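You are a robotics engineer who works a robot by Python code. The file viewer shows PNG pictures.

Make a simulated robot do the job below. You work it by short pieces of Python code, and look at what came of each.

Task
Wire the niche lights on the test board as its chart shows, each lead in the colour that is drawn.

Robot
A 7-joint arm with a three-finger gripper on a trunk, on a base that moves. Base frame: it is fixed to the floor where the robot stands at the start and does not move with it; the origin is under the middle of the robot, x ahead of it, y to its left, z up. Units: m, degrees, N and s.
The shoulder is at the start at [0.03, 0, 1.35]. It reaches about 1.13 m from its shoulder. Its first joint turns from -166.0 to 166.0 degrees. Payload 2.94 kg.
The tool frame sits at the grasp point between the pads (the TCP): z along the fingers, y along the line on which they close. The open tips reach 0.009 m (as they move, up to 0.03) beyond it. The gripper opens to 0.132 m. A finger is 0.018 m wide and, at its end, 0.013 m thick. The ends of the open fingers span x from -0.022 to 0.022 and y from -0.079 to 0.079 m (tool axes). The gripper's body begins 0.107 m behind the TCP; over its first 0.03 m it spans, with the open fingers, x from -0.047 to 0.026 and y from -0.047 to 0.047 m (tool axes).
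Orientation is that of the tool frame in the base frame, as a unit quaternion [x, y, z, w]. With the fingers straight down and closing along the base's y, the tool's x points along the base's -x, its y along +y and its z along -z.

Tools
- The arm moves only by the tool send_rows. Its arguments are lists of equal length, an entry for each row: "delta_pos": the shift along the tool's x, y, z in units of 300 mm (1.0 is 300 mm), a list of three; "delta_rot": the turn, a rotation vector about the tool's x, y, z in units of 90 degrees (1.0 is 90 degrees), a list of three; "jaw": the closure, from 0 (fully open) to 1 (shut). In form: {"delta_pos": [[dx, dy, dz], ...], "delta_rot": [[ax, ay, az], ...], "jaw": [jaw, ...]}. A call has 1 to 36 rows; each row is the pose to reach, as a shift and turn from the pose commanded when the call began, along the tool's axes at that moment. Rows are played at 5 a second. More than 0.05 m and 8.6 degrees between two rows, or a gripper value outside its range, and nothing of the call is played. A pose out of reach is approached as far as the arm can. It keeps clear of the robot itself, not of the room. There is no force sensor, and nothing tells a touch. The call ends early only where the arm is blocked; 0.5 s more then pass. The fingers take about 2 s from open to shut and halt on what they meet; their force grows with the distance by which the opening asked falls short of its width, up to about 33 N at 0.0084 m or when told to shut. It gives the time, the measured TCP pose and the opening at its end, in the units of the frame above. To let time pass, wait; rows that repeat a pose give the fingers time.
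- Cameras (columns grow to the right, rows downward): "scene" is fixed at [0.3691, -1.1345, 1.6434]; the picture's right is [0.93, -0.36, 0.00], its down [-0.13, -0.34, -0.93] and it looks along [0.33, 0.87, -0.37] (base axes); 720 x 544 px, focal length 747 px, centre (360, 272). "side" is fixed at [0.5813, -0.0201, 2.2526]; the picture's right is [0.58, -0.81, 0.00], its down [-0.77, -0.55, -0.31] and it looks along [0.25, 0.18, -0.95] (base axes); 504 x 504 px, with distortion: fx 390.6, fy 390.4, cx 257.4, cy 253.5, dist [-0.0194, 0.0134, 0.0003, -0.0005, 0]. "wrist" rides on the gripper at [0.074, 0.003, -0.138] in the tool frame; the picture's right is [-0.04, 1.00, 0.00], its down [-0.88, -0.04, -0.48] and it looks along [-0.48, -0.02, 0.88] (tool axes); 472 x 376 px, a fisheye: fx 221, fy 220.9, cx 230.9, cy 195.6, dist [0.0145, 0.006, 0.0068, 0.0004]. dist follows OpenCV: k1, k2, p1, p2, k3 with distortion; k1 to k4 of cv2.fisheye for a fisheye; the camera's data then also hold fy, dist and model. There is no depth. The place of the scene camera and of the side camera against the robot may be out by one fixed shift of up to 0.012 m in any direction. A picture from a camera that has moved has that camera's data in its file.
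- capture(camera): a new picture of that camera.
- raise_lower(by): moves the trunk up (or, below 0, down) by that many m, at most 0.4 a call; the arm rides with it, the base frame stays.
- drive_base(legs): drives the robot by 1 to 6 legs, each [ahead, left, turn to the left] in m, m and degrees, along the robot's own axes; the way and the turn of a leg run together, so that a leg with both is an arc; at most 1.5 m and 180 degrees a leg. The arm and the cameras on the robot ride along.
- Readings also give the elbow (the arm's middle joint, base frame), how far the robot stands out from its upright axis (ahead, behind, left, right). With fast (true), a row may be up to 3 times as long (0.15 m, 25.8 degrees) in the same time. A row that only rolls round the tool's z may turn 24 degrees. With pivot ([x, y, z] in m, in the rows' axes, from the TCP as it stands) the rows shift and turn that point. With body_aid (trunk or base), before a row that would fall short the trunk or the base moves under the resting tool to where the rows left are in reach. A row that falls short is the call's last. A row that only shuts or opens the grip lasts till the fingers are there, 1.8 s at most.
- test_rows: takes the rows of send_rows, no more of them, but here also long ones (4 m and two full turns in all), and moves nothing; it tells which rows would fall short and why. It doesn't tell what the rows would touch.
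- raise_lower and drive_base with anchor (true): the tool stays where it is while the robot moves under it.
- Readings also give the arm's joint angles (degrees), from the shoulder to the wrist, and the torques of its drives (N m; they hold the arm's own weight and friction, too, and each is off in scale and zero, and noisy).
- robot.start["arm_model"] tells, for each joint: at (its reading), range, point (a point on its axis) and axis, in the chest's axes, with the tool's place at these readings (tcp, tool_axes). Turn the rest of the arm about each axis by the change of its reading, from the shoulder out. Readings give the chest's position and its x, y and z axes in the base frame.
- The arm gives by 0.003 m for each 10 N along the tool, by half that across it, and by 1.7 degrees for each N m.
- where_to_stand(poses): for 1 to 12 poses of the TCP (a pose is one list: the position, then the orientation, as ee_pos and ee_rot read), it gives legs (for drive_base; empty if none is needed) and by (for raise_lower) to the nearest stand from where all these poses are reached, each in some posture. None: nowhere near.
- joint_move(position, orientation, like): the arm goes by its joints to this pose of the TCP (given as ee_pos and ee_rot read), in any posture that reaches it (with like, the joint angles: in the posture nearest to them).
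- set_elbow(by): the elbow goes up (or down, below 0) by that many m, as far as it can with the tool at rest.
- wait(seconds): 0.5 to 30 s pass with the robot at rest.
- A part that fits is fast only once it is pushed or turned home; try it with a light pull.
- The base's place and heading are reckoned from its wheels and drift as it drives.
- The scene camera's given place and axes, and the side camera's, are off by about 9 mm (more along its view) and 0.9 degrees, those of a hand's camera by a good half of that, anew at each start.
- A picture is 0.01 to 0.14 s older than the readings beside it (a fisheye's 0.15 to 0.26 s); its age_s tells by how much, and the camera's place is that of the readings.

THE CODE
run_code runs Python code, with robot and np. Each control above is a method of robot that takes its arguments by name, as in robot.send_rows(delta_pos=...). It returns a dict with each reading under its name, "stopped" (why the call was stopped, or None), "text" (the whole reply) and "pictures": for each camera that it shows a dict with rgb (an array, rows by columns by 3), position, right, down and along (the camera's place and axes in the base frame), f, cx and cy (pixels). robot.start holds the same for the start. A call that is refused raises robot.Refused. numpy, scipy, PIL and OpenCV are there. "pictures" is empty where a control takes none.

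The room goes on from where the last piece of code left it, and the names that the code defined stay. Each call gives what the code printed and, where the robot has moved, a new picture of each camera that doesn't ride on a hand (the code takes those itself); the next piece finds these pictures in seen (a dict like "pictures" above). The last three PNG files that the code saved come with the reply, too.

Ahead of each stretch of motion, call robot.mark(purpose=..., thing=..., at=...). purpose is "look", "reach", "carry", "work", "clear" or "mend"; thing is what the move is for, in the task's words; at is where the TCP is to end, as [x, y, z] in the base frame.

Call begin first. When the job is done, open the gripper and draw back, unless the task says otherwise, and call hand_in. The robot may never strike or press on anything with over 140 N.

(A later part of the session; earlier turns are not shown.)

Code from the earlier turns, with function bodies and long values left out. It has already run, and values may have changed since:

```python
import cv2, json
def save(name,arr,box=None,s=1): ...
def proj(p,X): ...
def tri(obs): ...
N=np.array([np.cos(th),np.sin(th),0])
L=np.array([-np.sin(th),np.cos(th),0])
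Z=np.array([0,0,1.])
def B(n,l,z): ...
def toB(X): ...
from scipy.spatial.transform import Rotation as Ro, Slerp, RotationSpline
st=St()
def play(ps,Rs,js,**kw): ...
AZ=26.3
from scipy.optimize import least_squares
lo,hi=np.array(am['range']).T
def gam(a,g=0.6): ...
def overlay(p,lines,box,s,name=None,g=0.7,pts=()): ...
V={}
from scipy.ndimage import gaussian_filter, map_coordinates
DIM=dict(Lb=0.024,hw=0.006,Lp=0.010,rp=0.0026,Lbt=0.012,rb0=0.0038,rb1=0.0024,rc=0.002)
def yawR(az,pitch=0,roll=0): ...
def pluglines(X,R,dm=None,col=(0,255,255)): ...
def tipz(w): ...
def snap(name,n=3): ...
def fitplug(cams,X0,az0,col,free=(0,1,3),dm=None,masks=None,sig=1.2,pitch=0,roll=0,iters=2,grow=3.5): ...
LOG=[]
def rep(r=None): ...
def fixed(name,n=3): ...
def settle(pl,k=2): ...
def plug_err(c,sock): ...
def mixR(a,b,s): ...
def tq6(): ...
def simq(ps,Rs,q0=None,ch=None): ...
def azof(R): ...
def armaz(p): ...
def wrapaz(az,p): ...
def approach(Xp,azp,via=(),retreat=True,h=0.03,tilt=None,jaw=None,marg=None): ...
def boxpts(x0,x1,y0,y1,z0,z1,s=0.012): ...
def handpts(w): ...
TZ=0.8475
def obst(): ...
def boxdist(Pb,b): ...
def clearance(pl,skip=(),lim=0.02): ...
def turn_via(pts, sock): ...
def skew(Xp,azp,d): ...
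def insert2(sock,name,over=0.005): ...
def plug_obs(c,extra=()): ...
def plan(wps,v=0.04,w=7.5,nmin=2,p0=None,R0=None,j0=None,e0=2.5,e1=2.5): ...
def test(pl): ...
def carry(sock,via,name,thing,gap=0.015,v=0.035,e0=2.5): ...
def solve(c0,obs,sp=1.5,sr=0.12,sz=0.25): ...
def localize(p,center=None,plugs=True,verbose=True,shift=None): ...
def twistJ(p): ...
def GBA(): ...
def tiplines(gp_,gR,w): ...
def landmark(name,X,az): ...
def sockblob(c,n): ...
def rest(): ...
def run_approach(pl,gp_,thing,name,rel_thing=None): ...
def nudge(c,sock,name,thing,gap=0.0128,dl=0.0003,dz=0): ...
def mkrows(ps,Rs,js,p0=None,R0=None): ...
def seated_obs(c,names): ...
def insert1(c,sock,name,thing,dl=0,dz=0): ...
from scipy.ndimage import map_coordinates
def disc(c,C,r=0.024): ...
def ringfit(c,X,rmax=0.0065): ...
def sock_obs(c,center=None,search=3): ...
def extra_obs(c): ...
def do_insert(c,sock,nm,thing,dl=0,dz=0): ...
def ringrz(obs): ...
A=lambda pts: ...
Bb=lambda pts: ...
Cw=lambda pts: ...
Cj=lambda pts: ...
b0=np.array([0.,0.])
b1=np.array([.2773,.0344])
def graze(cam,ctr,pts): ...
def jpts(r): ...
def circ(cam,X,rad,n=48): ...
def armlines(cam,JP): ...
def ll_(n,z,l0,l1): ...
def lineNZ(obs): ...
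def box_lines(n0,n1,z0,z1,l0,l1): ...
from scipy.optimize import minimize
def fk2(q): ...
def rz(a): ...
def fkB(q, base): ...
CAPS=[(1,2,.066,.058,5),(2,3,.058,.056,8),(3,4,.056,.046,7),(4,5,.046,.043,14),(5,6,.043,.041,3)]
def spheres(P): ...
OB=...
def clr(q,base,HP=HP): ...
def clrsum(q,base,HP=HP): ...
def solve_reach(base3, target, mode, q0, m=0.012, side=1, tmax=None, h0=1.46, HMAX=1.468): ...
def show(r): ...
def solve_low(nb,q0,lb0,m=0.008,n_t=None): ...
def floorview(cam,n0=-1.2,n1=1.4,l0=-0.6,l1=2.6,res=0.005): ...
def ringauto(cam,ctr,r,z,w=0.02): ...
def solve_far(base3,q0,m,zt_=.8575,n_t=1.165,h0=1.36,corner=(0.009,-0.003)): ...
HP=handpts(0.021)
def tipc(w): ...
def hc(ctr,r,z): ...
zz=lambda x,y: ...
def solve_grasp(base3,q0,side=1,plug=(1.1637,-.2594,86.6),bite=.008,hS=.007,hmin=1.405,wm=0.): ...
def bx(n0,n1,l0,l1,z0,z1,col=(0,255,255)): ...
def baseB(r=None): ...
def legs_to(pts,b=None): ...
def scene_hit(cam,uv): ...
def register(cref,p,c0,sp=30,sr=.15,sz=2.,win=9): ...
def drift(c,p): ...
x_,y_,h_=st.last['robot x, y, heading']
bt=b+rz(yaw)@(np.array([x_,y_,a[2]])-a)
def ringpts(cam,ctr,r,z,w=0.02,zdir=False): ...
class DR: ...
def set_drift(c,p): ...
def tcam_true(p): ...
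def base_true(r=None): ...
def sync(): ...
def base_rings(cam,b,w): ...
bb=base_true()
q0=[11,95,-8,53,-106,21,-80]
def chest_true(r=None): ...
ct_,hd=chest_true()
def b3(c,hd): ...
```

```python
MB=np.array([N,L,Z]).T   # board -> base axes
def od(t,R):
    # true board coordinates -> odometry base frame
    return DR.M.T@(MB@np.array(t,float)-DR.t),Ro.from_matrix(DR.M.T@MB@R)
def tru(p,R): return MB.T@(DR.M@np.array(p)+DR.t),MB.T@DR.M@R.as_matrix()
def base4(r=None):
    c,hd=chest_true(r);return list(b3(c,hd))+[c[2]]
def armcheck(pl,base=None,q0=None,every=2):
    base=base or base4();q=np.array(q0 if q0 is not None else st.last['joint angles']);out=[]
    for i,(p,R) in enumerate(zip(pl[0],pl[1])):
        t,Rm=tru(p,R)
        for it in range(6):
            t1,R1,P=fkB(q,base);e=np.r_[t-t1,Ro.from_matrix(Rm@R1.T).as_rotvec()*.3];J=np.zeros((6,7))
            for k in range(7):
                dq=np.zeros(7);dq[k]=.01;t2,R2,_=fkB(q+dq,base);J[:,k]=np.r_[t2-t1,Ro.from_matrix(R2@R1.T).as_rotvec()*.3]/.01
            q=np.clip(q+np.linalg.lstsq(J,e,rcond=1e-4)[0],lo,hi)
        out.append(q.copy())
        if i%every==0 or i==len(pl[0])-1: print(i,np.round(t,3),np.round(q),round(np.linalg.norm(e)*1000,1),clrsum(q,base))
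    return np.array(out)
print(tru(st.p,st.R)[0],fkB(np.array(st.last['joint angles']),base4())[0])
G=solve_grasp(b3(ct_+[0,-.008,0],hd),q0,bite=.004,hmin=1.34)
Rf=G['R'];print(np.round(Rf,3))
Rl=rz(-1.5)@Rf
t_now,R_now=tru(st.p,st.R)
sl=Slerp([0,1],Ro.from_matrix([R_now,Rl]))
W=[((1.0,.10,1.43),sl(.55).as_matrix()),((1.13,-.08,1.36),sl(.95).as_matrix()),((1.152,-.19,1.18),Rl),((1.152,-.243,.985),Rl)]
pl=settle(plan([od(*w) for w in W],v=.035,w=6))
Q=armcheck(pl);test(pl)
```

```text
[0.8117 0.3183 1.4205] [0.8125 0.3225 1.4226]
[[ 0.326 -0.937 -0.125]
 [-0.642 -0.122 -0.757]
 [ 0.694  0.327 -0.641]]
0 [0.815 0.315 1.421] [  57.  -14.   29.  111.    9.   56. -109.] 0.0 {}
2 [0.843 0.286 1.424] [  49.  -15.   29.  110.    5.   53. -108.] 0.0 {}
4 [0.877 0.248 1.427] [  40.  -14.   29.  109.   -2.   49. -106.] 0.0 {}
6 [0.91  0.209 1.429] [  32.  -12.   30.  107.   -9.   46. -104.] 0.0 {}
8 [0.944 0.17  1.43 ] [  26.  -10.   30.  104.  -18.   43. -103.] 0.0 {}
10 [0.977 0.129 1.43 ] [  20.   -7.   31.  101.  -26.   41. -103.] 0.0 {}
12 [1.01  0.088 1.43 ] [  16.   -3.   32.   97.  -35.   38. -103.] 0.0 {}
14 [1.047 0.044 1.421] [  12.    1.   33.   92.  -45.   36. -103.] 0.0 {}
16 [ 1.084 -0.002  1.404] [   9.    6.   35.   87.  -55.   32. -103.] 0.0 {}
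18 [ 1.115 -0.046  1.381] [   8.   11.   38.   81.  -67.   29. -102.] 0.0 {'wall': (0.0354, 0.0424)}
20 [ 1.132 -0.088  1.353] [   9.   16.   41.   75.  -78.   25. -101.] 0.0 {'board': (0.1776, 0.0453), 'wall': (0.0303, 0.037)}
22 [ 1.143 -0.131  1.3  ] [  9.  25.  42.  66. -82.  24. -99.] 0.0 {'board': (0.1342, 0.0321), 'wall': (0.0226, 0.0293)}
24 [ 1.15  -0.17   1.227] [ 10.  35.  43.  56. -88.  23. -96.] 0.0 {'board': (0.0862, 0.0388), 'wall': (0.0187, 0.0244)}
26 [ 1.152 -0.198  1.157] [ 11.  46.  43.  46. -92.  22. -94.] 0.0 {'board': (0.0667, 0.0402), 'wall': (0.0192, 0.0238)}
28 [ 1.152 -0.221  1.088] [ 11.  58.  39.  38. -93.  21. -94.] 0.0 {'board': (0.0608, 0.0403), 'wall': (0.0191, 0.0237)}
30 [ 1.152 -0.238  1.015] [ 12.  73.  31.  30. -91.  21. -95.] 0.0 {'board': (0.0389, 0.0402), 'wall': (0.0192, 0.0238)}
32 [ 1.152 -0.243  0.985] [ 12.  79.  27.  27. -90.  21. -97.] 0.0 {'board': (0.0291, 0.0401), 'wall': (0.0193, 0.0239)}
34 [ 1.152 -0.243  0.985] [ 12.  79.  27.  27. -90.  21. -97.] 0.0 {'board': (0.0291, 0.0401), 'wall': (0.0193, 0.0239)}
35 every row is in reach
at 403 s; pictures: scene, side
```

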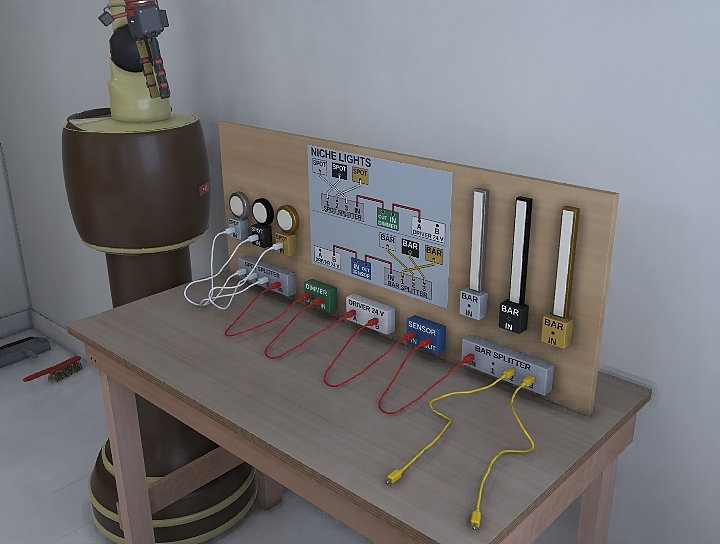

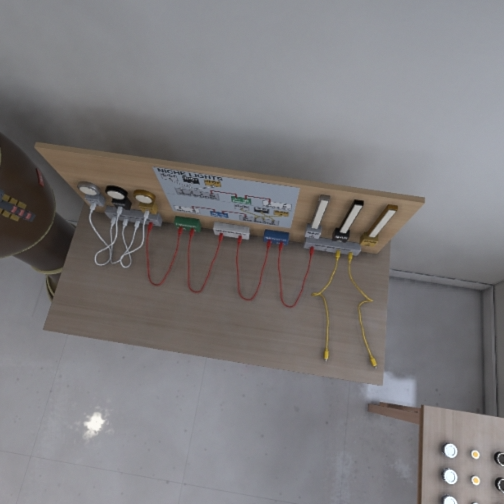

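```python
def ik3(t,R,base,q3,q0):
    def f(x):
        q=np.r_[x[:2],q3,x[2:]];t1,R1,P=fkB(q,base);return np.r_[t1-t,Ro.from_matrix(R@R1.T).as_rotvec()*.3]*1000
    s=least_squares(f,np.r_[q0[:2],q0[3:]]);return np.r_[s.x[:2],q3,s.x[2:]],np.linalg.norm(s.fun)
Rl=rz(3)@Rf
sl=Slerp([0,1],Ro.from_matrix([R_now,Rl]))
W=[((1.0,.10,1.43),sl(.55).as_matrix()),((1.14,-.08,1.37),sl(.95).as_matrix()),((1.158,-.18,1.19),Rl),((1.158,-.232,1.01),Rl)]
pl=settle(plan([od(*w) for w in W],v=.035,w=6))
Q=armcheck(pl,every=3);test(pl)
for i in (22,25,28,len(Q)-1):
    t,R=tru(pl[0][i],pl[1][i])
    for q3 in (-10,15,35,50):
        q,e=ik3(t,R,base4(),q3,Q[i]);print(i,np.round(q),round(e,1),clrsum(q,base4()))
```

```text
0 [0.815 0.315 1.421] [  57.  -14.   29.  111.    9.   56. -109.] 0.0 {}
3 [0.855 0.27  1.426] [  46.  -15.   29.  110.    2.   51. -108.] 0.0 {}
6 [0.903 0.216 1.429] [  34.  -13.   30.  107.   -8.   46. -106.] 0.0 {}
9 [0.95 0.16 1.43] [  25.  -10.   31.  104.  -19.   41. -105.] 0.0 {}
12 [0.998 0.102 1.43 ] [  18.   -5.   32.   99.  -32.   37. -105.] 0.0 {}
15 [1.053 0.041 1.422] [  12.    0.   34.   93.  -45.   33. -106.] 0.0 {}
18 [ 1.109 -0.024  1.4  ] [   9.    7.   37.   85.  -60.   28. -106.] 0.0 {'wall': (0.0475, 0.0539)}
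21 [ 1.141 -0.084  1.367] [   9.   13.   41.   76.  -77.   22. -105.] 0.0 {'wall': (0.0364, 0.0392)}
24 [ 1.154 -0.14   1.284] [  10.   25.   46.   62.  -86.   20. -100.] 0.0 {'board': (0.1195, 0.0419), 'wall': (0.0289, 0.0291)}
27 [ 1.158 -0.185  1.176] [ 11.  39.  49.  46. -95.  18. -94.] 0.0 {'board': (0.062, 0.0408), 'wall': (0.0292, 0.0271)}
30 [ 1.158 -0.218  1.074] [ 12.  57.  44.  33. -97.  18. -93.] 0.0 {'board': (0.0479, 0.0409), 'wall': (0.0291, 0.027)}
33 [ 1.158 -0.232  1.01 ] [ 12.  70.  38.  27. -96.  17. -94.] 0.0 {'board': (0.0295, 0.0407), 'wall': (0.0292, 0.0271)}
35 [ 1.158 -0.232  1.01 ] [ 12.  70.  38.  27. -96.  17. -94.] 0.0 {'board': (0.0295, 0.0407), 'wall': (0.0292, 0.0271)}
36 every row is in reach
22 [  9.  43. -10. 105. -96.  21. -86.] 0.0 {'wall': (0.0332, 0.0352)}
22 [  9.  30.  15.  91. -92.  21. -90.] 0.0 {'wall': (0.0332, 0.0352)}
22 [   9.   20.   35.   77.  -83.   21. -100.] 0.0 {'wall': (0.0332, 0.0352)}
22 [   9.   13.   50.   66.  -74.   22. -110.] 0.0 {'wall': (0.0332, 0.0352)}
25 [  10.   57.  -10.   95. -112.   21.  -73.] 0.0 {'board': (0.0929, 0.0435), 'wall': (0.0281, 0.0274)}
25 [  10.   44.   15.   81. -108.   20.  -78.] 0.0 {'board': (0.0929, 0.0435), 'wall': (0.0281, 0.0274)}
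25 [ 10.  35.  35.  67. -99.  19. -87.] 0.0 {'board': (0.0929, 0.0435), 'wall': (0.0281, 0.0274)}
25 [ 10.  29.  50.  54. -88.  19. -99.] 0.0 {'board': (0.0929, 0.0435), 'wall': (0.0281, 0.0274)}
28 [  11.   70.  -10.   84. -121.   21.  -67.] 0.0 {'board': (0.061, 0.0409), 'wall': (0.0291, 0.027)}
28 [  11.   58.   15.   69. -117.   20.  -71.] 0.0 {'board': (0.061, 0.0409), 'wall': (0.0291, 0.027)}
28 [  11.   50.   35.   54. -108.   19.  -81.] 0.0 {'board': (0.061, 0.0409), 'wall': (0.0291, 0.027)}
28 [ 11.  44.  50.  40. -95.  18. -95.] 0.0 {'board': (0.061, 0.0409), 'wall': (0.0291, 0.027)}
35 [  12.   88.  -10.   65. -120.   20.  -69.] 0.0 {'board': (0.0384, 0.0407), 'wall': (0.0292, 0.0271)}
35 [  12.   77.   15.   49. -114.   19.  -75.] 0.0 {'board': (0.0364, 0.0407), 'wall': (0.0292, 0.0271)}
35 [ 12.  70.  35.  30. -99.  17. -90.] 0.0 {'board': (0.0305, 0.0407), 'wall': (0.0292, 0.0271)}
35 [  12.   70.   50.    8.  -76.   18. -115.] 0.0 {'board': (0.0198, 0.0407), 'wall': (0.0292, 0.0271)}
at 403 s; pictures: scene, side
```

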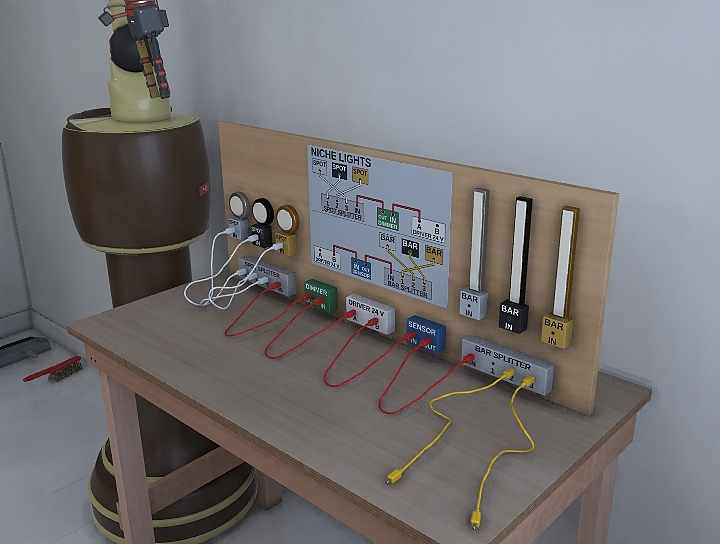

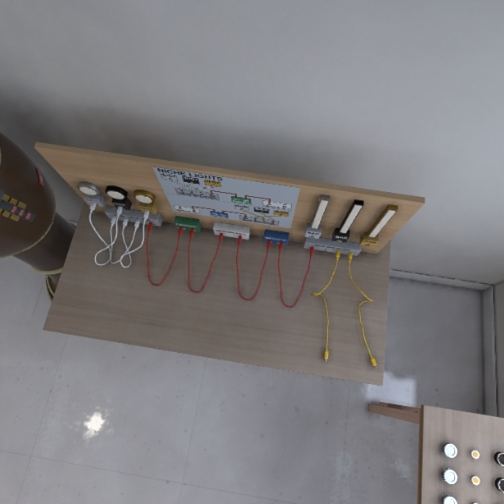

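```python
robot.mark(purpose='reach',thing='third yellow lead',at=[round(float(x),3) for x in pl[0][-1]])
play(*pl);rep();rest();p=snap('s1',4)
print(st.last['text'])
q=np.array(st.last['joint angles']);print(clrsum(q,base4()),fkB(q,base4())[0],tru(np.array(st.last['ee_pos']),st.R)[0])
save('c.png',gam(p['rgb'],.6),None,3)
```

```text
t 411.7 pos [ 1.1763 -0.2194  1.0097] err(n,l,z) mm [ 3.7  1.9 -0.3] rot [-0.07  0.04 -0.04] w 0.0217 q [11.8, 65.7, 42.4, 26.6, -98.7, 17.8, -90.8] tq [0.57, -54.27, -36.23, -11.88, -0.48, 1.11, -0.06]
time: 412.2
ee_pos: [1.1521, 0.3236, 1.0093]
ee_rot: [0.84, -0.339, 0.288, 0.312]
gripper_width: 0.0217
joint angles: [11.8, 65.8, 42.3, 26.7, -98.6, 17.8, -90.9]
joint torques: [0.44, -55.72, -35.34, -12.12, -0.69, 1.06, 0.01]
elbow: [0.8484, 0.7532, 1.45]
trunk travel left (down, up): [-0.532, 0.008]
robot x, y, heading: [0.5398, 1.0634, -34.4]
stands out: [0.949, 0.283, 0.271, 0.301]
chest position: [0.5516, 1.0538, 1.4654]
chest axes: [[0.8273, -0.5618, -0.0071], [0.5618, 0.8273, 0.0006], [0.0055, -0.0045, 1.0]]
{'board': (0.0355, 0.045), 'wall': (0.0249, 0.0229)} [ 1.1622 -0.2302  1.0197] [ 1.1616 -0.2311  1.0093]
at 412 s; pictures: scene, side, c.png
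```

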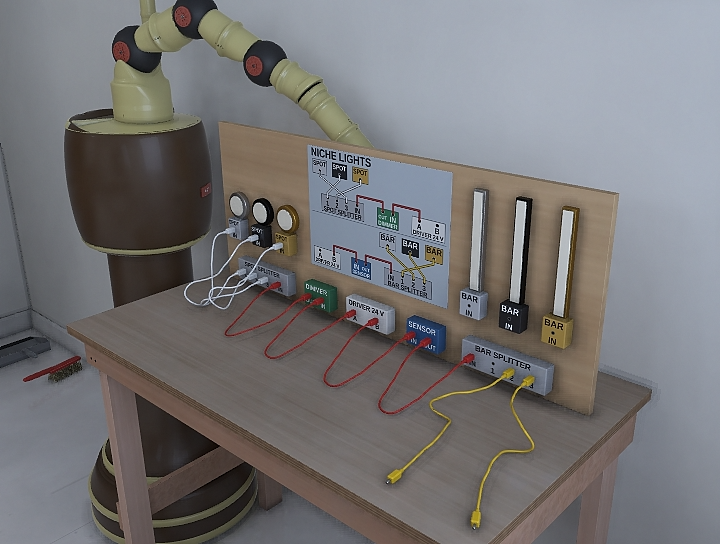

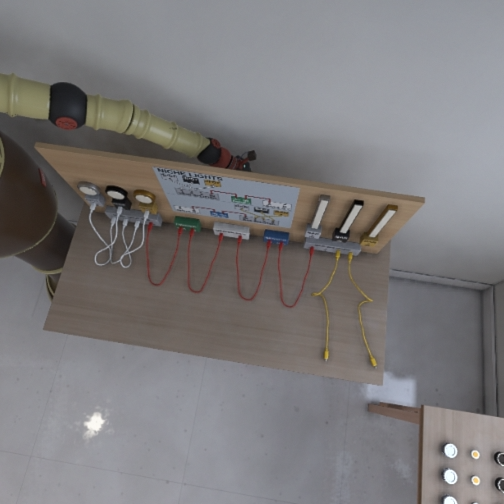

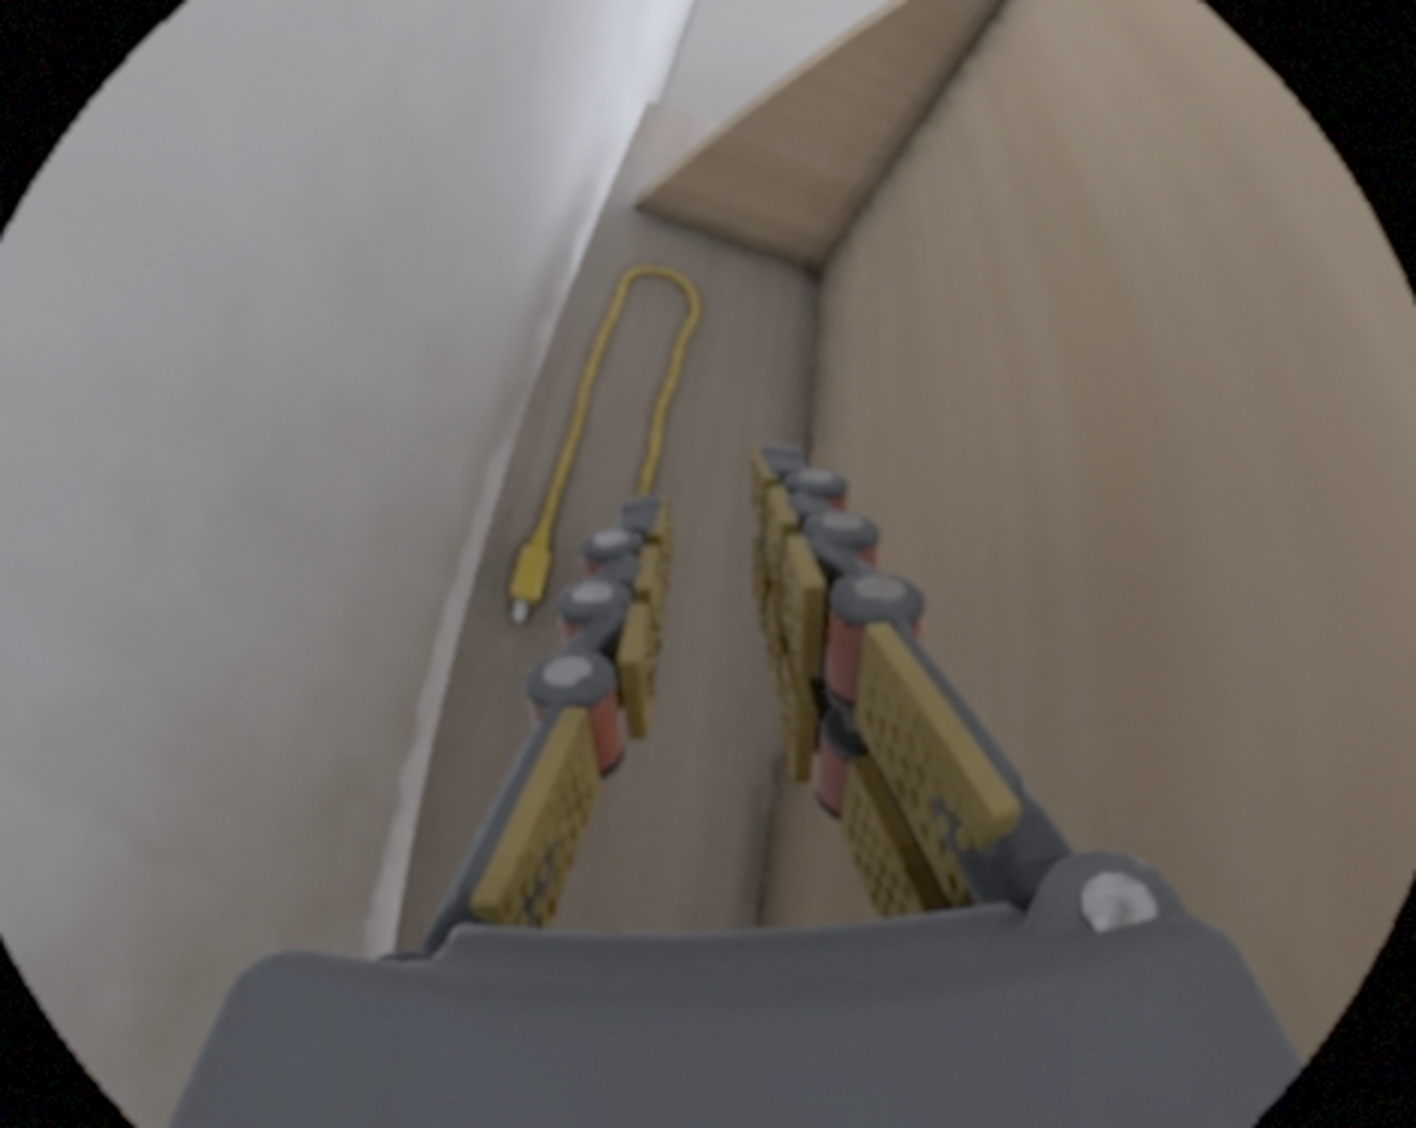

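```python
c=tcam_true(p)
def bl(*pts): return [B(*x) for x in pts]
lines=[(bl(*[(1.073,l,TZ) for l in np.linspace(-.553,.3,30)]),(255,0,0)),(bl(*[(1.235,l,TZ) for l in np.linspace(-.71,.3,30)]),(255,0,0)),(bl((1.235,-.71,TZ),(1.1,-.71,TZ)),(255,0,0)),(bl((1.073,-.553,1.13),(1.073,-.553,TZ),(1.215,-.553,TZ)),(0,255,0)),(bl(*[(1.073,l,1.288) for l in np.linspace(-.662,.3,30)]),(0,0,255))]
overlay(c,lines,(0,0,472,376),3,'c.png',.6,pts=[(B(1.1637,-.2594,.8535),(255,0,255)),(B(1.206,-.263,.8535),(255,0,255))])
print(toB(c['position']),chest_true())
```

```text
[ 1.1994 -0.1712  1.1459] (array([0.9635, 0.6933, 1.4654]), np.float64(-61.514340818735775))
at 412 s; pictures: c.png
```

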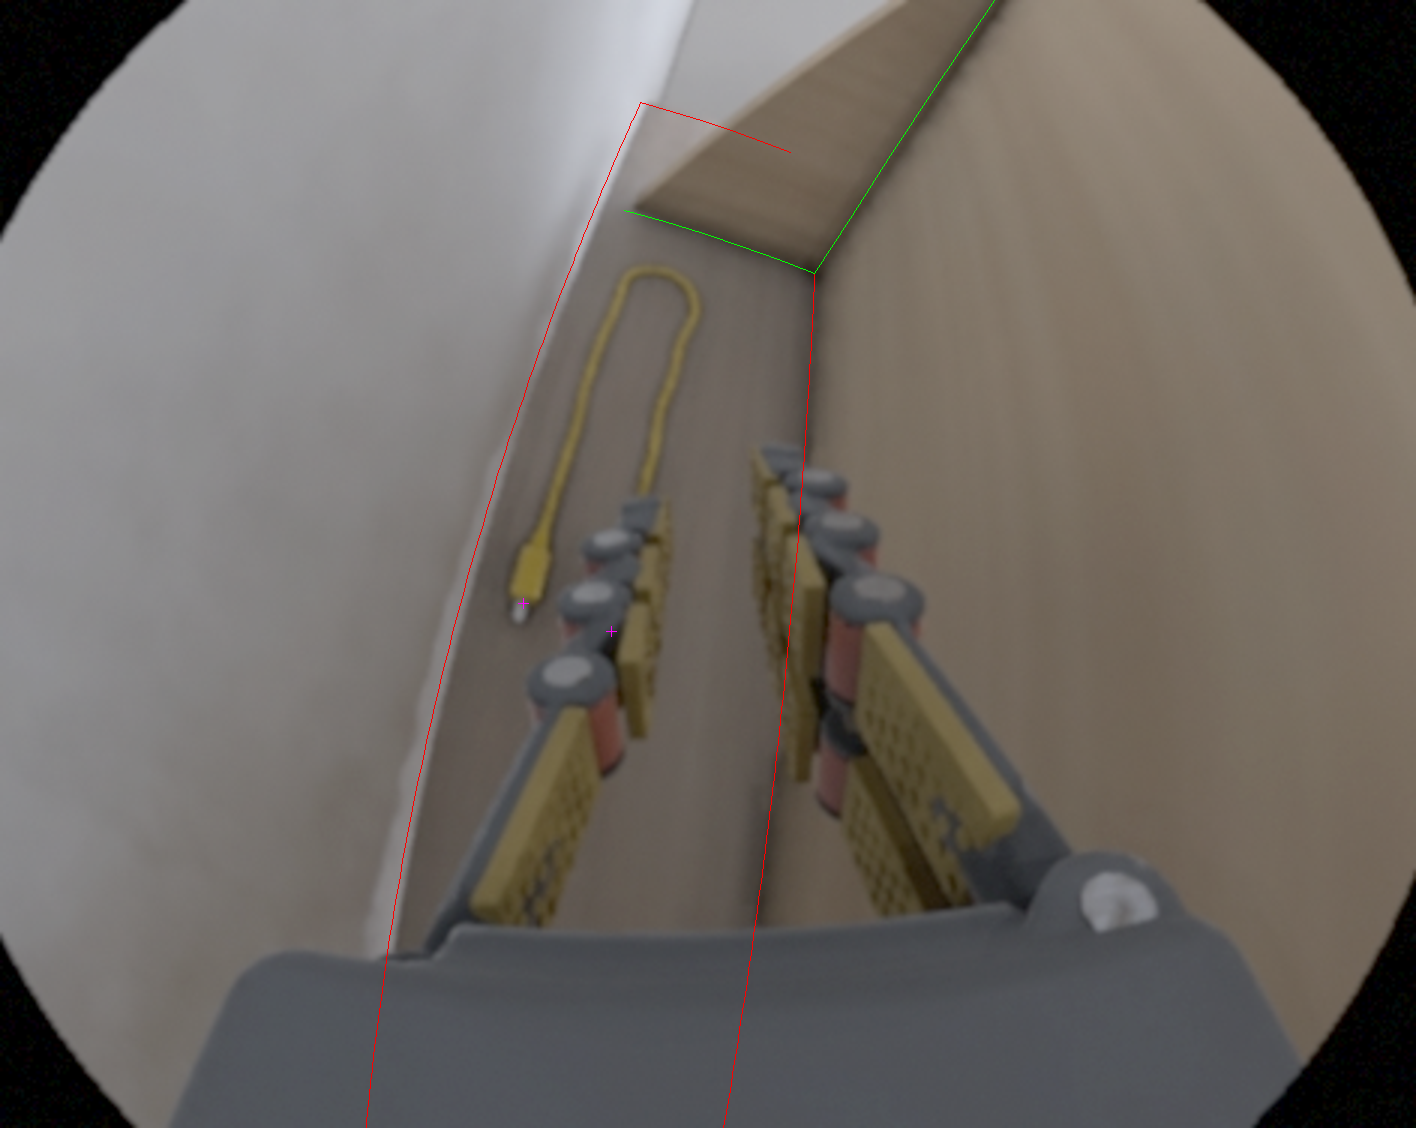

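```python
x,e=fitplug([c],B(1.202,-.263,.8535),AZ+90,'Y',masks=[c['mask']],sig=1.45,iters=4)
print(toB(x[:3]),x[3]-AZ,e)
overlay(c,pluglines(x[:3]/1000,yawR(*x[3:6])),(150,160,230,230),10,'b.png')
def ortho(c,n0,n1,l0,l1,z,s=2000):
    nn,ll=np.meshgrid(np.arange(n1,n0,-1/s),np.arange(l0,l1,1/s));X=nn[...,None]*N+ll[...,None]*L+z*Z;uv=proj(c,X).astype(np.float32)
    return cv2.remap(c['rgb'],uv[...,0],uv[...,1],cv2.INTER_CUBIC),nn[0],ll[:,0]
im,nn,ll=ortho(c,1.03,1.28,-.72,-.10,TZ,2000);g=im.astype(float).mean(2)
for l in np.arange(-.68,-.12,.05):
    i=np.argmin(abs(ll-l));pr=g[i-10:i+10].mean(0);d=np.gradient(pr);m=(nn>1.222)&(nn<1.245);m2=(nn>1.055)&(nn<1.09)
    print(round(l,2),'back edge',round(nn[m][np.argmin(d[m])],4),'board foot (darkest)',round(nn[m2][np.argmin(pr[m2])],4))
save('a.png',gam(im,.6))
```

```text
[1206.6018 -264.7077  853.5   ] 88.05931856515471 2.81
-0.68 back edge 1.23 board foot (darkest) 1.056
-0.63 back edge 1.2305 board foot (darkest) 1.055
-0.58 back edge 1.2305 board foot (darkest) 1.063
-0.53 back edge 1.2305 board foot (darkest) 1.071
-0.48 back edge 1.23 board foot (darkest) 1.071
-0.43 back edge 1.231 board foot (darkest) 1.0715
-0.38 back edge 1.2315 board foot (darkest) 1.083
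-0.33 back edge 1.2315 board foot (darkest) 1.0595
-0.28 back edge 1.232 board foot (darkest) 1.055
-0.23 back edge 1.232 board foot (darkest) 1.055
-0.18 back edge 1.2325 board foot (darkest) 1.072
-0.13 back edge 1.2325 board foot (darkest) 1.07
at 412 s; pictures: b.png, a.png
```

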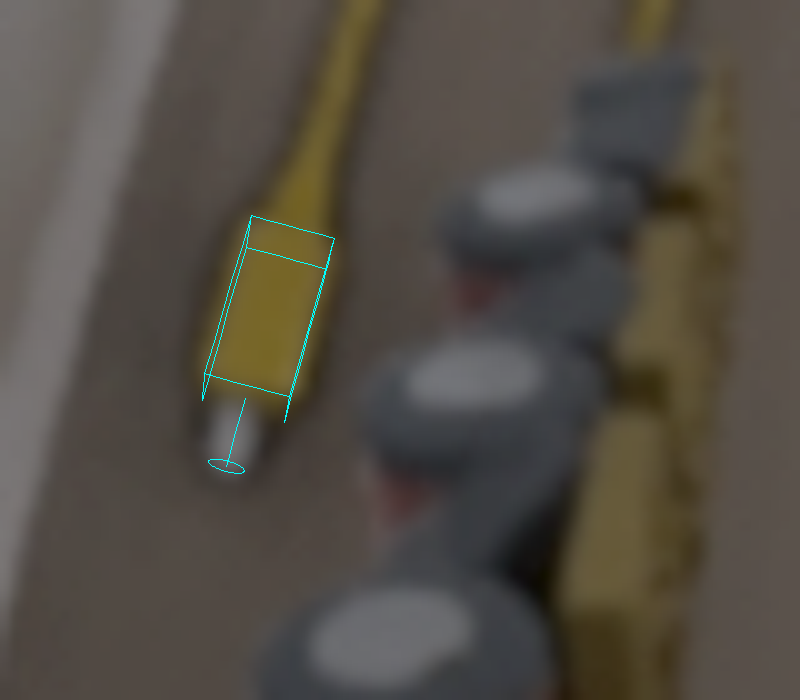

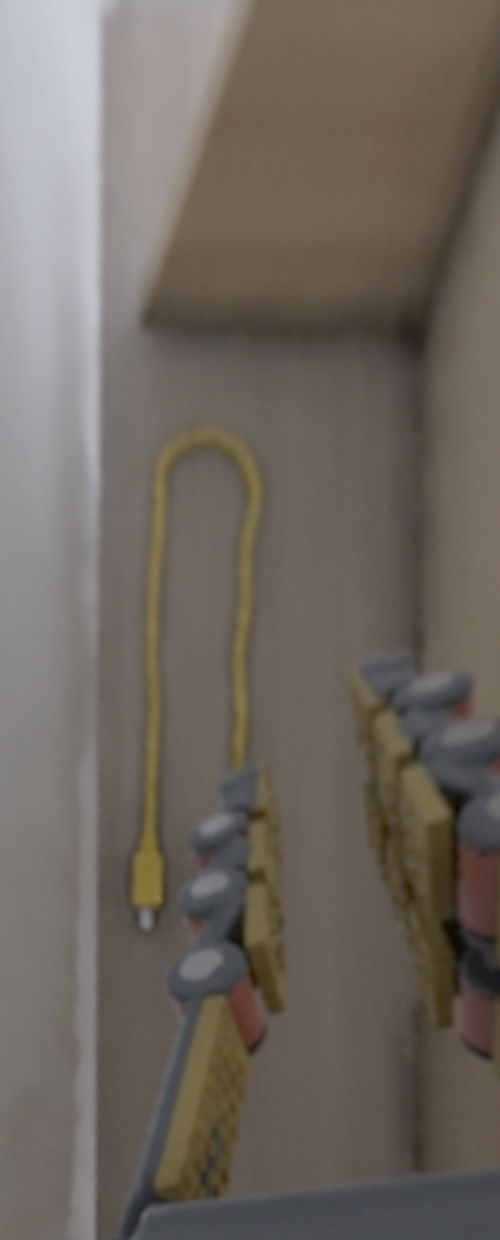

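```python
def chestT(r=None):
    r=r or st.last;return MB.T@(DR.M@np.array(r['chest position'])+DR.t),MB.T@DR.M@np.array(r['chest axes']).T
def fkC(q,ch):
    t,R,P=fk2(q);o,M=ch;return o+M@t,M@R,o+P@M.T
r=st.last;q=np.array(r['joint angles']);ch=chestT();t,R,P=fkC(q,ch)
tt_,Rt=tru(r['ee_pos'],Ro.from_quat(r['ee_rot']))
print('tcp fk',t,'read',tt_,'rot',Ro.from_matrix(Rt@R.T).as_rotvec(degrees=True));print('elbow fk',P[3],'read',tru(r['elbow'],st.R)[0]);print(P)
cs=fixed('scene',6);cd=fixed('side',6)
def sph_lines(cam,C,rr):
    out=[]
    for X,r_ in zip(C,rr):
        X=MB@X;d=X-np.array(cam['position']);d/=np.linalg.norm(d);u=np.cross(d,Z);u/=np.linalg.norm(u);v=np.cross(d,u);a=np.linspace(0,2*np.pi,25)
        out.append((X+r_*(np.cos(a)[:,None]*u+np.sin(a)[:,None]*v),(255,0,0)))
    return out
C,rr=spheres(P)
top=[(bl((1.054,.442,1.288),(1.054,-.662,1.288),(1.073,-.662,1.288),(1.073,.442,1.288),(1.054,.442,1.288)),(0,255,255))]
idx=[0,4,12,19,26,33,36]
overlay(cs,sph_lines(cs,C[idx],rr[idx])+top,(100,0,400,170),5,'a.png',.8)
overlay(cd,sph_lines(cd,C[idx],rr[idx])+top,(0,60,280,200),5,'b.png',.8)
```

```text
tcp fk [ 1.161  -0.2273  1.0131] read [ 1.1616 -0.2311  1.0093] rot [-0.0981 -0.0119 -0.0875]
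elbow fk [1.0923 0.2848 1.4475] read [1.0891 0.29   1.45  ]
[[ 0.9762  0.6719  1.2884]
 [ 0.9765  0.6713  1.4664]
 [ 1.0352  0.4756  1.5573]
 [ 1.0923  0.2848  1.4475]
 [ 1.1275  0.1672  1.3835]
 [ 1.1843 -0.0229  1.1849]
 [ 1.1782 -0.0763  1.1401]]
at 412 s; pictures: a.png, b.png
```

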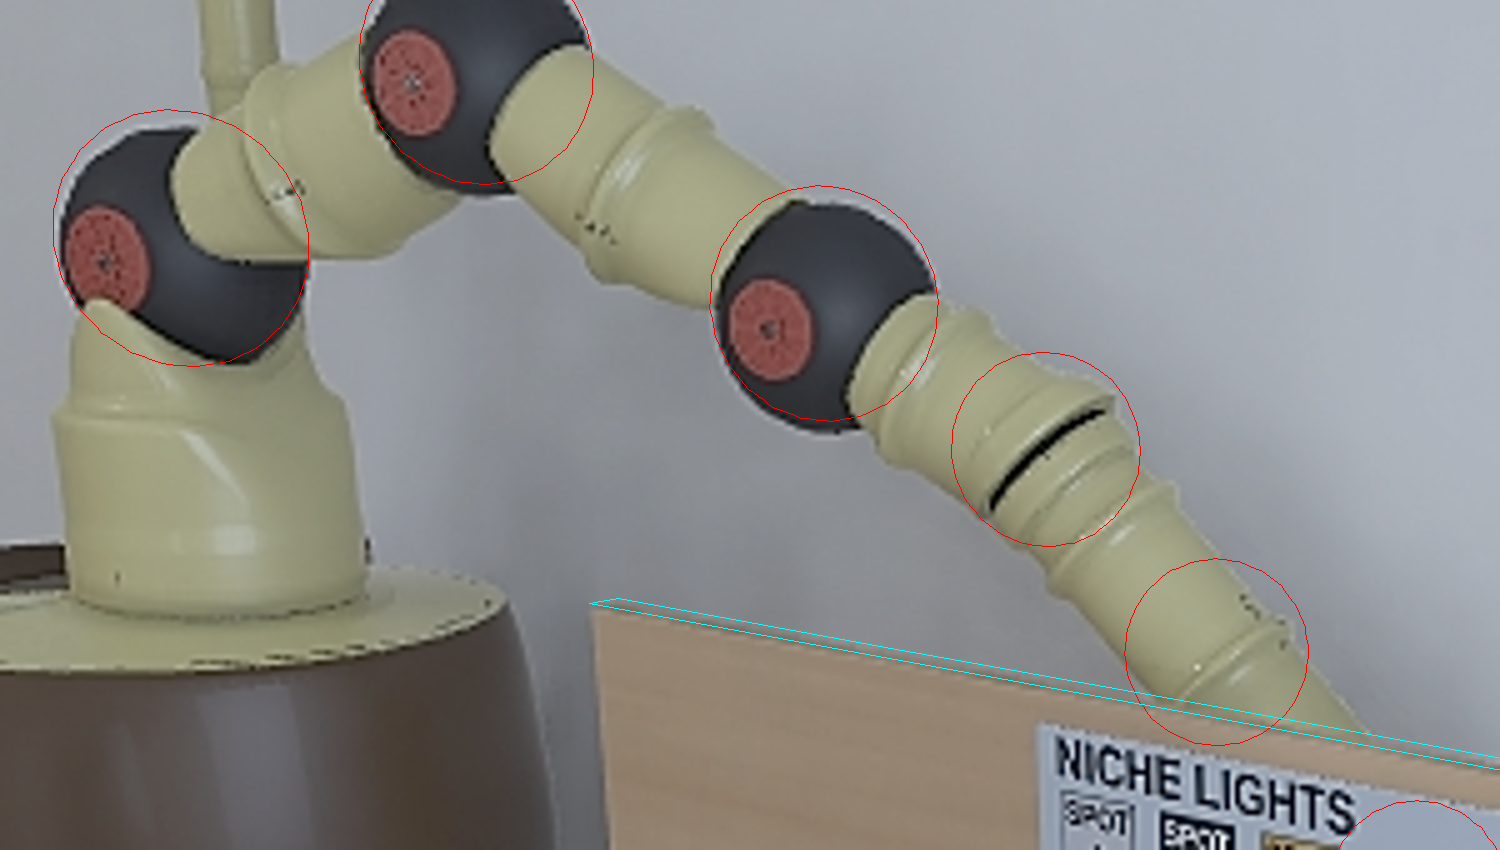

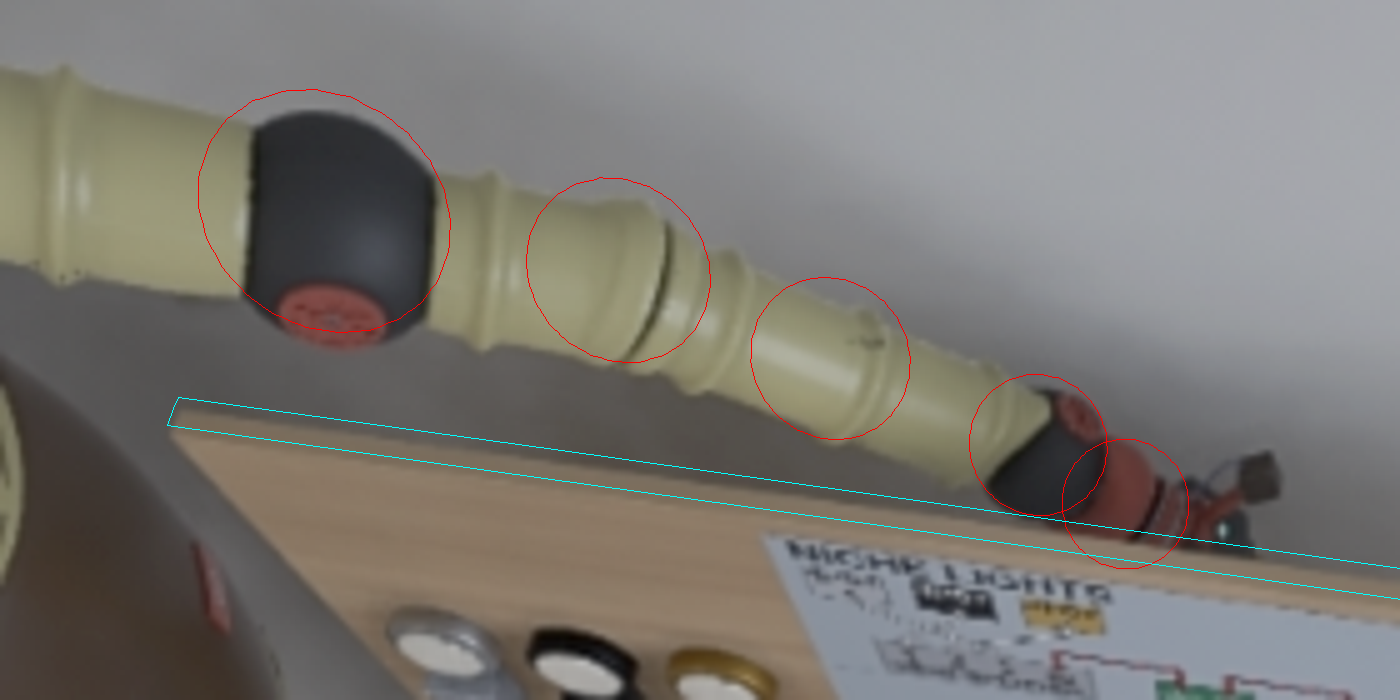

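```python
def ballfit(cam,X,r0,thr=None):
    g=cam['rgb'].astype(float).mean(2);pos=np.array(cam['position']);d=X-pos;d/=np.linalg.norm(d);u=np.cross(d,Z);u/=np.linalg.norm(u);v=np.cross(d,u);pts=[]
    for a in np.linspace(0,2*np.pi,90,endpoint=False):
        e=np.cos(a)*u+np.sin(a)*v;s=np.linspace(r0-.014,r0+.014,57);uv=proj(cam,X+s[:,None]*e);I=np.stack([map_coordinates(cam['rgb'][...,k].astype(float),[uv[:,1],uv[:,0]],order=1) for k in range(3)],1);y=I.mean(1)
        if y[:5].mean()<62 and y[-5:].mean()>y[:5].mean()+22 and abs(I[-5:,1].mean()-I[-5:,2].mean())<14 and abs(I[:5,0].mean()-I[:5,2].mean())<16:
            k=np.argmax(np.gradient(gaussian_filter(y,2)));pts.append((s[k]*np.cos(a),s[k]*np.sin(a)))
    pts=np.array(pts);s=least_squares(lambda x:(np.linalg.norm(pts-x[:2],axis=1)-x[2])*1000,[0,0,r0],loss='soft_l1');return proj(cam,X+s.x[0]*u+s.x[1]*v),s.x[2],len(pts)
E=MB@P[3];E=E-Z*.006
a=ballfit(cs,E,.055);b=ballfit(cd,E,.055);print(a,b)
# board's top edge: strips along the edge, seen from both cameras
def strip(cam,base,dirn,ls):
    s=np.linspace(-.03,.03,121);rows=[]
    for l in ls:
        uv=proj(cam,B(base[0],l,base[1])+s[:,None]*dirn);rows.append(np.stack([map_coordinates(cam['rgb'][...,k].astype(float),[uv[:,1],uv[:,0]],order=3) for k in range(3)],1))
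    return s,np.mean(rows,0)
for nm,cam,dirn in (('scene z',cs,Z),('side n',cd,N)):
    for l0,l1 in ((.33,.42),(.2,.3),(-.5,-.4)):
        s,I=strip(cam,(1.054,1.288),dirn,np.linspace(l0,l1,40));print(nm,l0,'\n',np.round(s[30:105:3]*1000,1),'\n',np.round(I[30:105:3].mean(1)).astype(int),'\n',np.round(I[30:105:3,0]-I[30:105:3,2]).astype(int))
save('a.png',gam(cs['rgb'],.8),(205,110,285,150),14);save('b.png',gam(cd['rgb'],.8),(25,130,105,170),14)
```

```text
(array([265.0764,  63.2452]), np.float64(0.05483116858932675), 38) (array([ 66.6356, 105.772 ]), np.float64(0.05442823463040245), 40)
scene z 0.33 
 [-15.  -13.5 -12.  -10.5  -9.   -7.5  -6.   -4.5  -3.   -1.5   0.    1.5   3.    4.5   6.    7.5   9.   10.5  12.   13.5  15.   16.5  18.   19.5  21. ] 
 [115 114 114 114 113 111 113 117 115 102  93  98 109 114 113 112 113 113 114 114 115 115 116 116 116] 
 [37 37 37 37 37 37 37 35 33 29 23 15  7  0 -5 -8 -8 -9 -9 -9 -9 -9 -9 -9 -9]
scene z 0.2 
 [-15.  -13.5 -12.  -10.5  -9.   -7.5  -6.   -4.5  -3.   -1.5   0.    1.5   3.    4.5   6.    7.5   9.   10.5  12.   13.5  15.   16.5  18.   19.5  21. ] 
 [116 114 113 112 112 112 112 118 118 106  97 102 114 119 118 117 118 118 118 118 118 118 118 118 119] 
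 [37 37 37 37 37 37 37 35 33 29 23 15  7  0 -5 -7 -7 -7 -7 -7 -7 -7 -8 -7 -7]
scene z -0.5 
 [-15.  -13.5 -12.  -10.5  -9.   -7.5  -6.   -4.5  -3.   -1.5   0.    1.5   3.    4.5   6.    7.5   9.   10.5  12.   13.5  15.   16.5  18.   19.5  21. ] 
 [127 127 128 128 128 128 127 132 126 105  97 118 159 163 156 158 158 158 159 159 160 160 160 161 161] 
 [ 36  36  36  36  36  36  36  35  33  29  22  10  -3 -12 -16 -16 -16 -16 -16 -16 -17 -17 -17 -17 -17]
side n 0.33 
 [-15.  -13.5 -12.  -10.5  -9.   -7.5  -6.   -4.5  -3.   -1.5   0.    1.5   3.    4.5   6.    7.5   9.   10.5  12.   13.5  15.   16.5  18.   19.5  21. ] 
 [102 102 102 102 102 101  97  91  87  86  86  87  87  87  87  87  85  79  71  65  63  64  65  65  65] 
 [39 39 39 39 38 37 36 35 33 33 32 31 31 30 29 27 24 20 16 12  9  6  5  4  3]
side n 0.2 
 [-15.  -13.5 -12.  -10.5  -9.   -7.5  -6.   -4.5  -3.   -1.5   0.    1.5   3.    4.5   6.    7.5   9.   10.5  12.   13.5  15.   16.5  18.   19.5  21. ] 
 [102 102 102 101 102 101  98  93  89  88  88  88  88  88  89  89  86  79  71  66  65  65  66  66  66] 
 [39 39 38 38 37 36 35 34 32 32 31 31 30 30 28 26 24 20 17 14 11  9  8  7  7]
side n -0.5 
 [-15.  -13.5 -12.  -10.5  -9.   -7.5  -6.   -4.5  -3.   -1.5   0.    1.5   3.    4.5   6.    7.5   9.   10.5  12.   13.5  15.   16.5  18.   19.5  21. ] 
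 [117 117 118 119 117 113 105 100  98  98  99  99 100 101 101 102 106 113 119 122 123 123 123 123 124] 
 [39 39 39 39 38 37 36 35 34 33 33 32 31 30 27 23 17 12  7  2  0 -2 -3 -3 -3]
at 412 s; pictures: a.png, b.png
```

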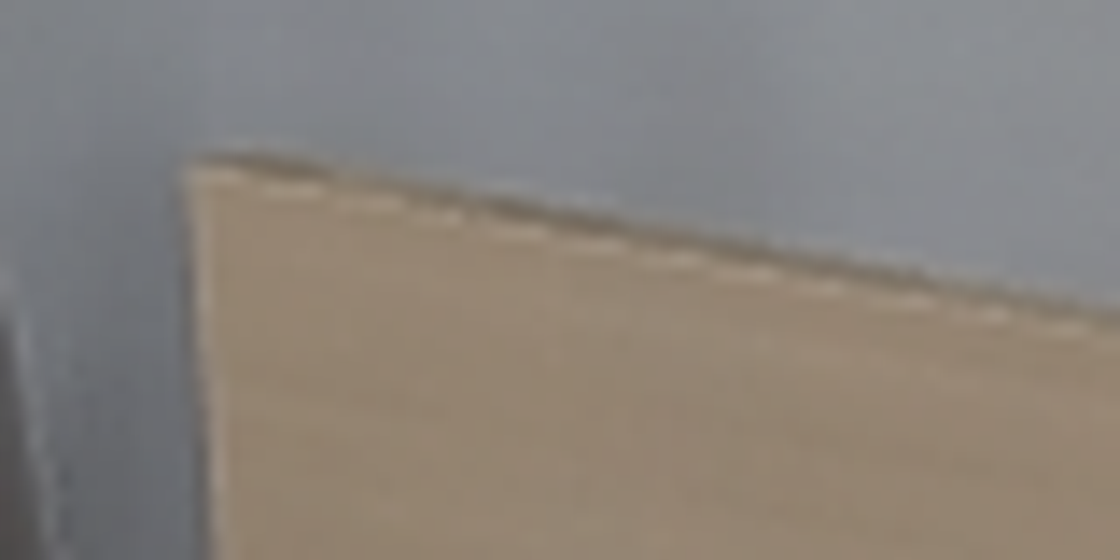

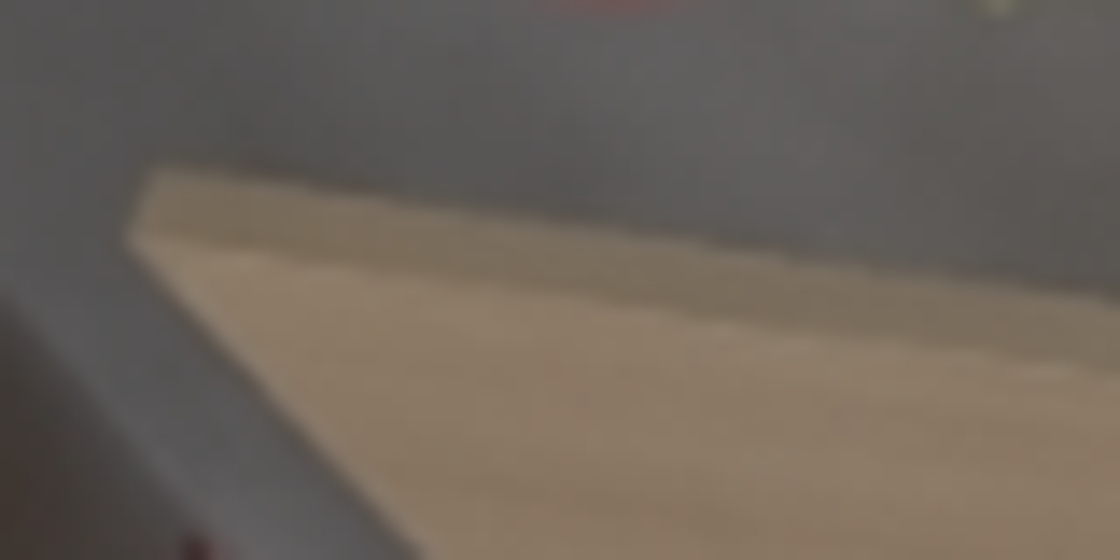

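```python
X,e=tri([(cs,*a[0]),(cd,*b[0])]);print('elbow by cameras',toB(X),e,'rel. to back top edge',toB(X)[[0,2]]-[1.066,1.2873],'model',P[3][[0,2]]-[1.073,1.288])
print(robot.start['arm_model'])
print(toB(np.array(cs['position'])),toB(np.array(cd['position'])))
```

```text
elbow by cameras [1.0888 0.2812 1.441 ] [0.0016, 0.0016] rel. to back top edge [0.0228 0.1537] model [0.0193 0.1595]
{'at': [31.03, -2.77, 24.12, 91.79, 0.07, 66.74, -31.06], 'range': [[-164.0, 164.0], [-84.0, 118.0], [-26.0, 95.0], [2.0, 147.0], [-164.0, 164.0], [-115.0, 115.0], [-172.0, 172.0]], 'point': [[0.0262, 0.0008, -0.1768], [0.0256, 0.0009, 0.0012], [0.0156, 0.0066, 0.2245], [0.118, -0.0552, 0.4179], [0.2361, -0.1262, 0.4047], [0.4576, -0.2593, 0.2951], [0.458, -0.2594, 0.2251]], 'axis': [[0.0032, -0.0007, -1.0], [0.5155, 0.8569, 0.0011], [0.5155, 0.8569, 0.0011], [0.5155, 0.8569, 0.0011], [0.7892, -0.4742, -0.3903], [0.5159, 0.8567, 0.0022], [0.0055, -0.0008, -1.0]], 'slides': [False, False, False, False, False, False, False], 'tcp': [0.4591, -0.2596, 0.0271], 'tool_axes': [[-1.0, -0.0001, -0.0055], [-0.0001, 1.0, -0.0008], [0.0055, -0.0008, -1.0]]}
[-0.1578 -1.1742  1.6327] [ 0.5134 -0.2758  2.2376]
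at 412 s; pictures: none, as the robot has not moved
```

```python
OB['board']=(1.053,1.0715,-.662,.442,.8475,1.289);OB['wall']=(1.2495,2,-3,3,0,3)
FKO=tt_-t
def fkT(q,ch,dh=0):
    t,R,P=fkC(q,(ch[0]+ch[1][:,2]*dh*1.0+np.array([-.3*ch[1][0,2]*0,0,0]),ch[1]));return t+FKO,R,P+FKO
VIS=[(1,1,.062,.062,1),(2,2,.06,.06,1),(2,3,.053,.047,8),(3,3,.055,.055,1),(3,4,.043,.043,7),(4,5,.041,.039,14),(5,6,.041,.041,3)]
def sph(P,caps):
    C=[];r=[]
    for a,b,r0,r1,k in caps:
        s=np.linspace(0,1,k);C.append(P[a]+s[:,None]*(P[b]-P[a]));r.append(r0+(r1-r0)*s)
    return np.vstack(C),np.concatenate(r)
def clrT(q,ch,dh=0,caps=None):
    t,R,P=fkT(q,ch,dh);C,r=sph(P,caps or CAPS);H=t+HP@R.T
    return {k:(boxdist(C,b)-r,boxdist(H,b)) for k,b in OB.items()}
def csum(q,ch,dh=0,caps=None): return {k:(round(float(v[0].min())*1000,1),round(float(v[1].min())*1000,1)) for k,v in clrT(q,ch,dh,caps).items() if min(v[0].min(),v[1].min())<0.05}
def solve2(ch,q0,plug,bite=.005,hS=.007,dhmin=-.12,wm=0.,w=.021,ymax=.26,hD=.0007):
    sg=-1;zt=tipz(.012);ax=np.array([np.cos(np.radians(plug[2])),np.sin(np.radians(plug[2])),0]);pn=np.array([ax[1],-ax[0],0]);F=np.array([plug[0],plug[1],0]);TC=np.vstack([tipc(w),tipc(.012)])
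    def parts(x):
        q=x[:7]*50;t,R,P=fkT(q,ch,x[7]);return q,t,R,P,t+R@[sg*.009,-.006,zt],t+R@[sg*.022,.006,zt],t+R@[sg*.009,0,zt]
    def eq(x):
        M=parts(x)[6];return np.r_[(M-F)@pn,(M-F)@ax+bite]*10
    def ineq(x):
        q,t,R,P,S_,D_,M=parts(x);o=clrT(q,ch,x[7])
        v=np.concatenate([np.r_[o[k][0],o[k][1].min()]-(wm if k=='wall' else 0) for k in('board','wall','gusL')])-x[8]
        return np.r_[v*10,((t+TC@R.T)[:,2]-TZ-hD)*30,(TZ+hS-S_[2])*30,(TZ+.005-D_[2])*30,ymax-R[:,1]@ax,ymax+R[:,1]@ax,-R[:,1]@pn-.5]
    bd=[((a+4)/50,(b-4)/50) for a,b in zip(lo,hi)]+[(dhmin,0.002),(-.1,.05)]
    s=minimize(lambda x:-x[8]*10,np.r_[np.array(q0)/50,dhmin+.01,0],method='SLSQP',bounds=bd,constraints=[dict(type='eq',fun=eq),dict(type='ineq',fun=ineq)],options=dict(maxiter=250,ftol=1e-7))
    q,t,R,P,S_,D_,M=parts(s.x)
    o=dict(ok=np.abs(eq(s.x)).max()<.003 and ineq(s.x).min()>-.003,q=q,dh=s.x[7],t=t,R=R,P=P,S=S_,D=D_,m=s.x[8],tilt=np.degrees(np.arccos(-R[2,2])))
    print(o['ok'],'m',round(o['m']*1000,1),'tilt',round(o['tilt'],1),'q',np.round(q),'dh',round(o['dh'],3),'tcp',np.round(t,4),csum(q,ch,o['dh']),'vis',csum(q,ch,o['dh'],VIS),'y',np.round(R[:,1],2),'S',round((S_[2]-TZ)*1000,1));return o
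PLG=(1.1643,-.261,86.6)
for bite in (.003,.005,.008):
    for dm in (-.06,-.12): G=solve2(ch,q0,PLG,bite=bite,dhmin=dm)
```

```text
True m 4.5 tilt 50.3 q [  11.   98.  -11.   52. -107.   21.  -79.] dh -0.06 tcp [ 1.1705 -0.2482  0.8808] {'board': (4.5, 58.6), 'wall': (4.5, 6.0), 'table': (118.9, 0.7)} vis {'board': (8.2, 58.6), 'wall': (6.5, 6.0), 'table': (118.9, 0.7)} y [-0.94 -0.13  0.33] S 7.0
True m 6.3 tilt 49.8 q [  11.   90.   -6.   55. -108.   20.  -79.] dh -0.098 tcp [ 1.1703 -0.2483  0.881 ] {'board': (6.3, 57.7), 'wall': (6.3, 7.2), 'table': (120.3, 0.7)} vis {'board': (11.8, 57.7), 'wall': (8.3, 7.2), 'table': (120.3, 0.7)} y [-0.93 -0.14  0.33] S 7.0
True m 2.9 tilt 50.8 q [  11.   98.  -10.   50. -107.   21.  -79.] dh -0.06 tcp [ 1.1704 -0.25    0.8807] {'board': (2.9, 59.4), 'wall': (2.9, 5.1), 'table': (117.4, 0.7)} vis {'board': (5.8, 59.4), 'wall': (4.9, 5.1), 'table': (117.4, 0.7)} y [-0.94 -0.12  0.33] S 7.0
True m 5.1 tilt 50.2 q [  11.   90.   -4.   53. -108.   21.  -79.] dh -0.094 tcp [ 1.1703 -0.2502  0.8809] {'board': (5.1, 58.3), 'wall': (5.1, 6.5), 'table': (119.2, 0.7)} vis {'board': (9.1, 58.3), 'wall': (7.1, 6.5), 'table': (119.2, 0.7)} y [-0.94 -0.13  0.33] S 7.0
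True m 0.2 tilt 51.0 q [  11.   98.   -9.   49. -107.   21.  -79.] dh -0.06 tcp [ 1.1702 -0.2529  0.8806] {'board': (0.2, 58.5), 'wall': (4.4, 6.1), 'table': (116.8, 0.7)} vis {'board': (2.7, 58.5), 'wall': (6.4, 6.1), 'table': (116.8, 0.7)} y [-0.94 -0.12  0.33] S 7.0
True m 2.7 tilt 50.0 q [  11.   90.   -4.   53. -107.   20.  -80.] dh -0.097 tcp [ 1.1699 -0.2532  0.8809] {'board': (2.7, 56.9), 'wall': (7.7, 8.1), 'table': (119.7, 0.7)} vis {'board': (6.7, 56.9), 'wall': (9.7, 8.1), 'table': (119.7, 0.7)} y [-0.93 -0.14  0.33] S 7.0
at 412 s; pictures: none, as the robot has not moved
```

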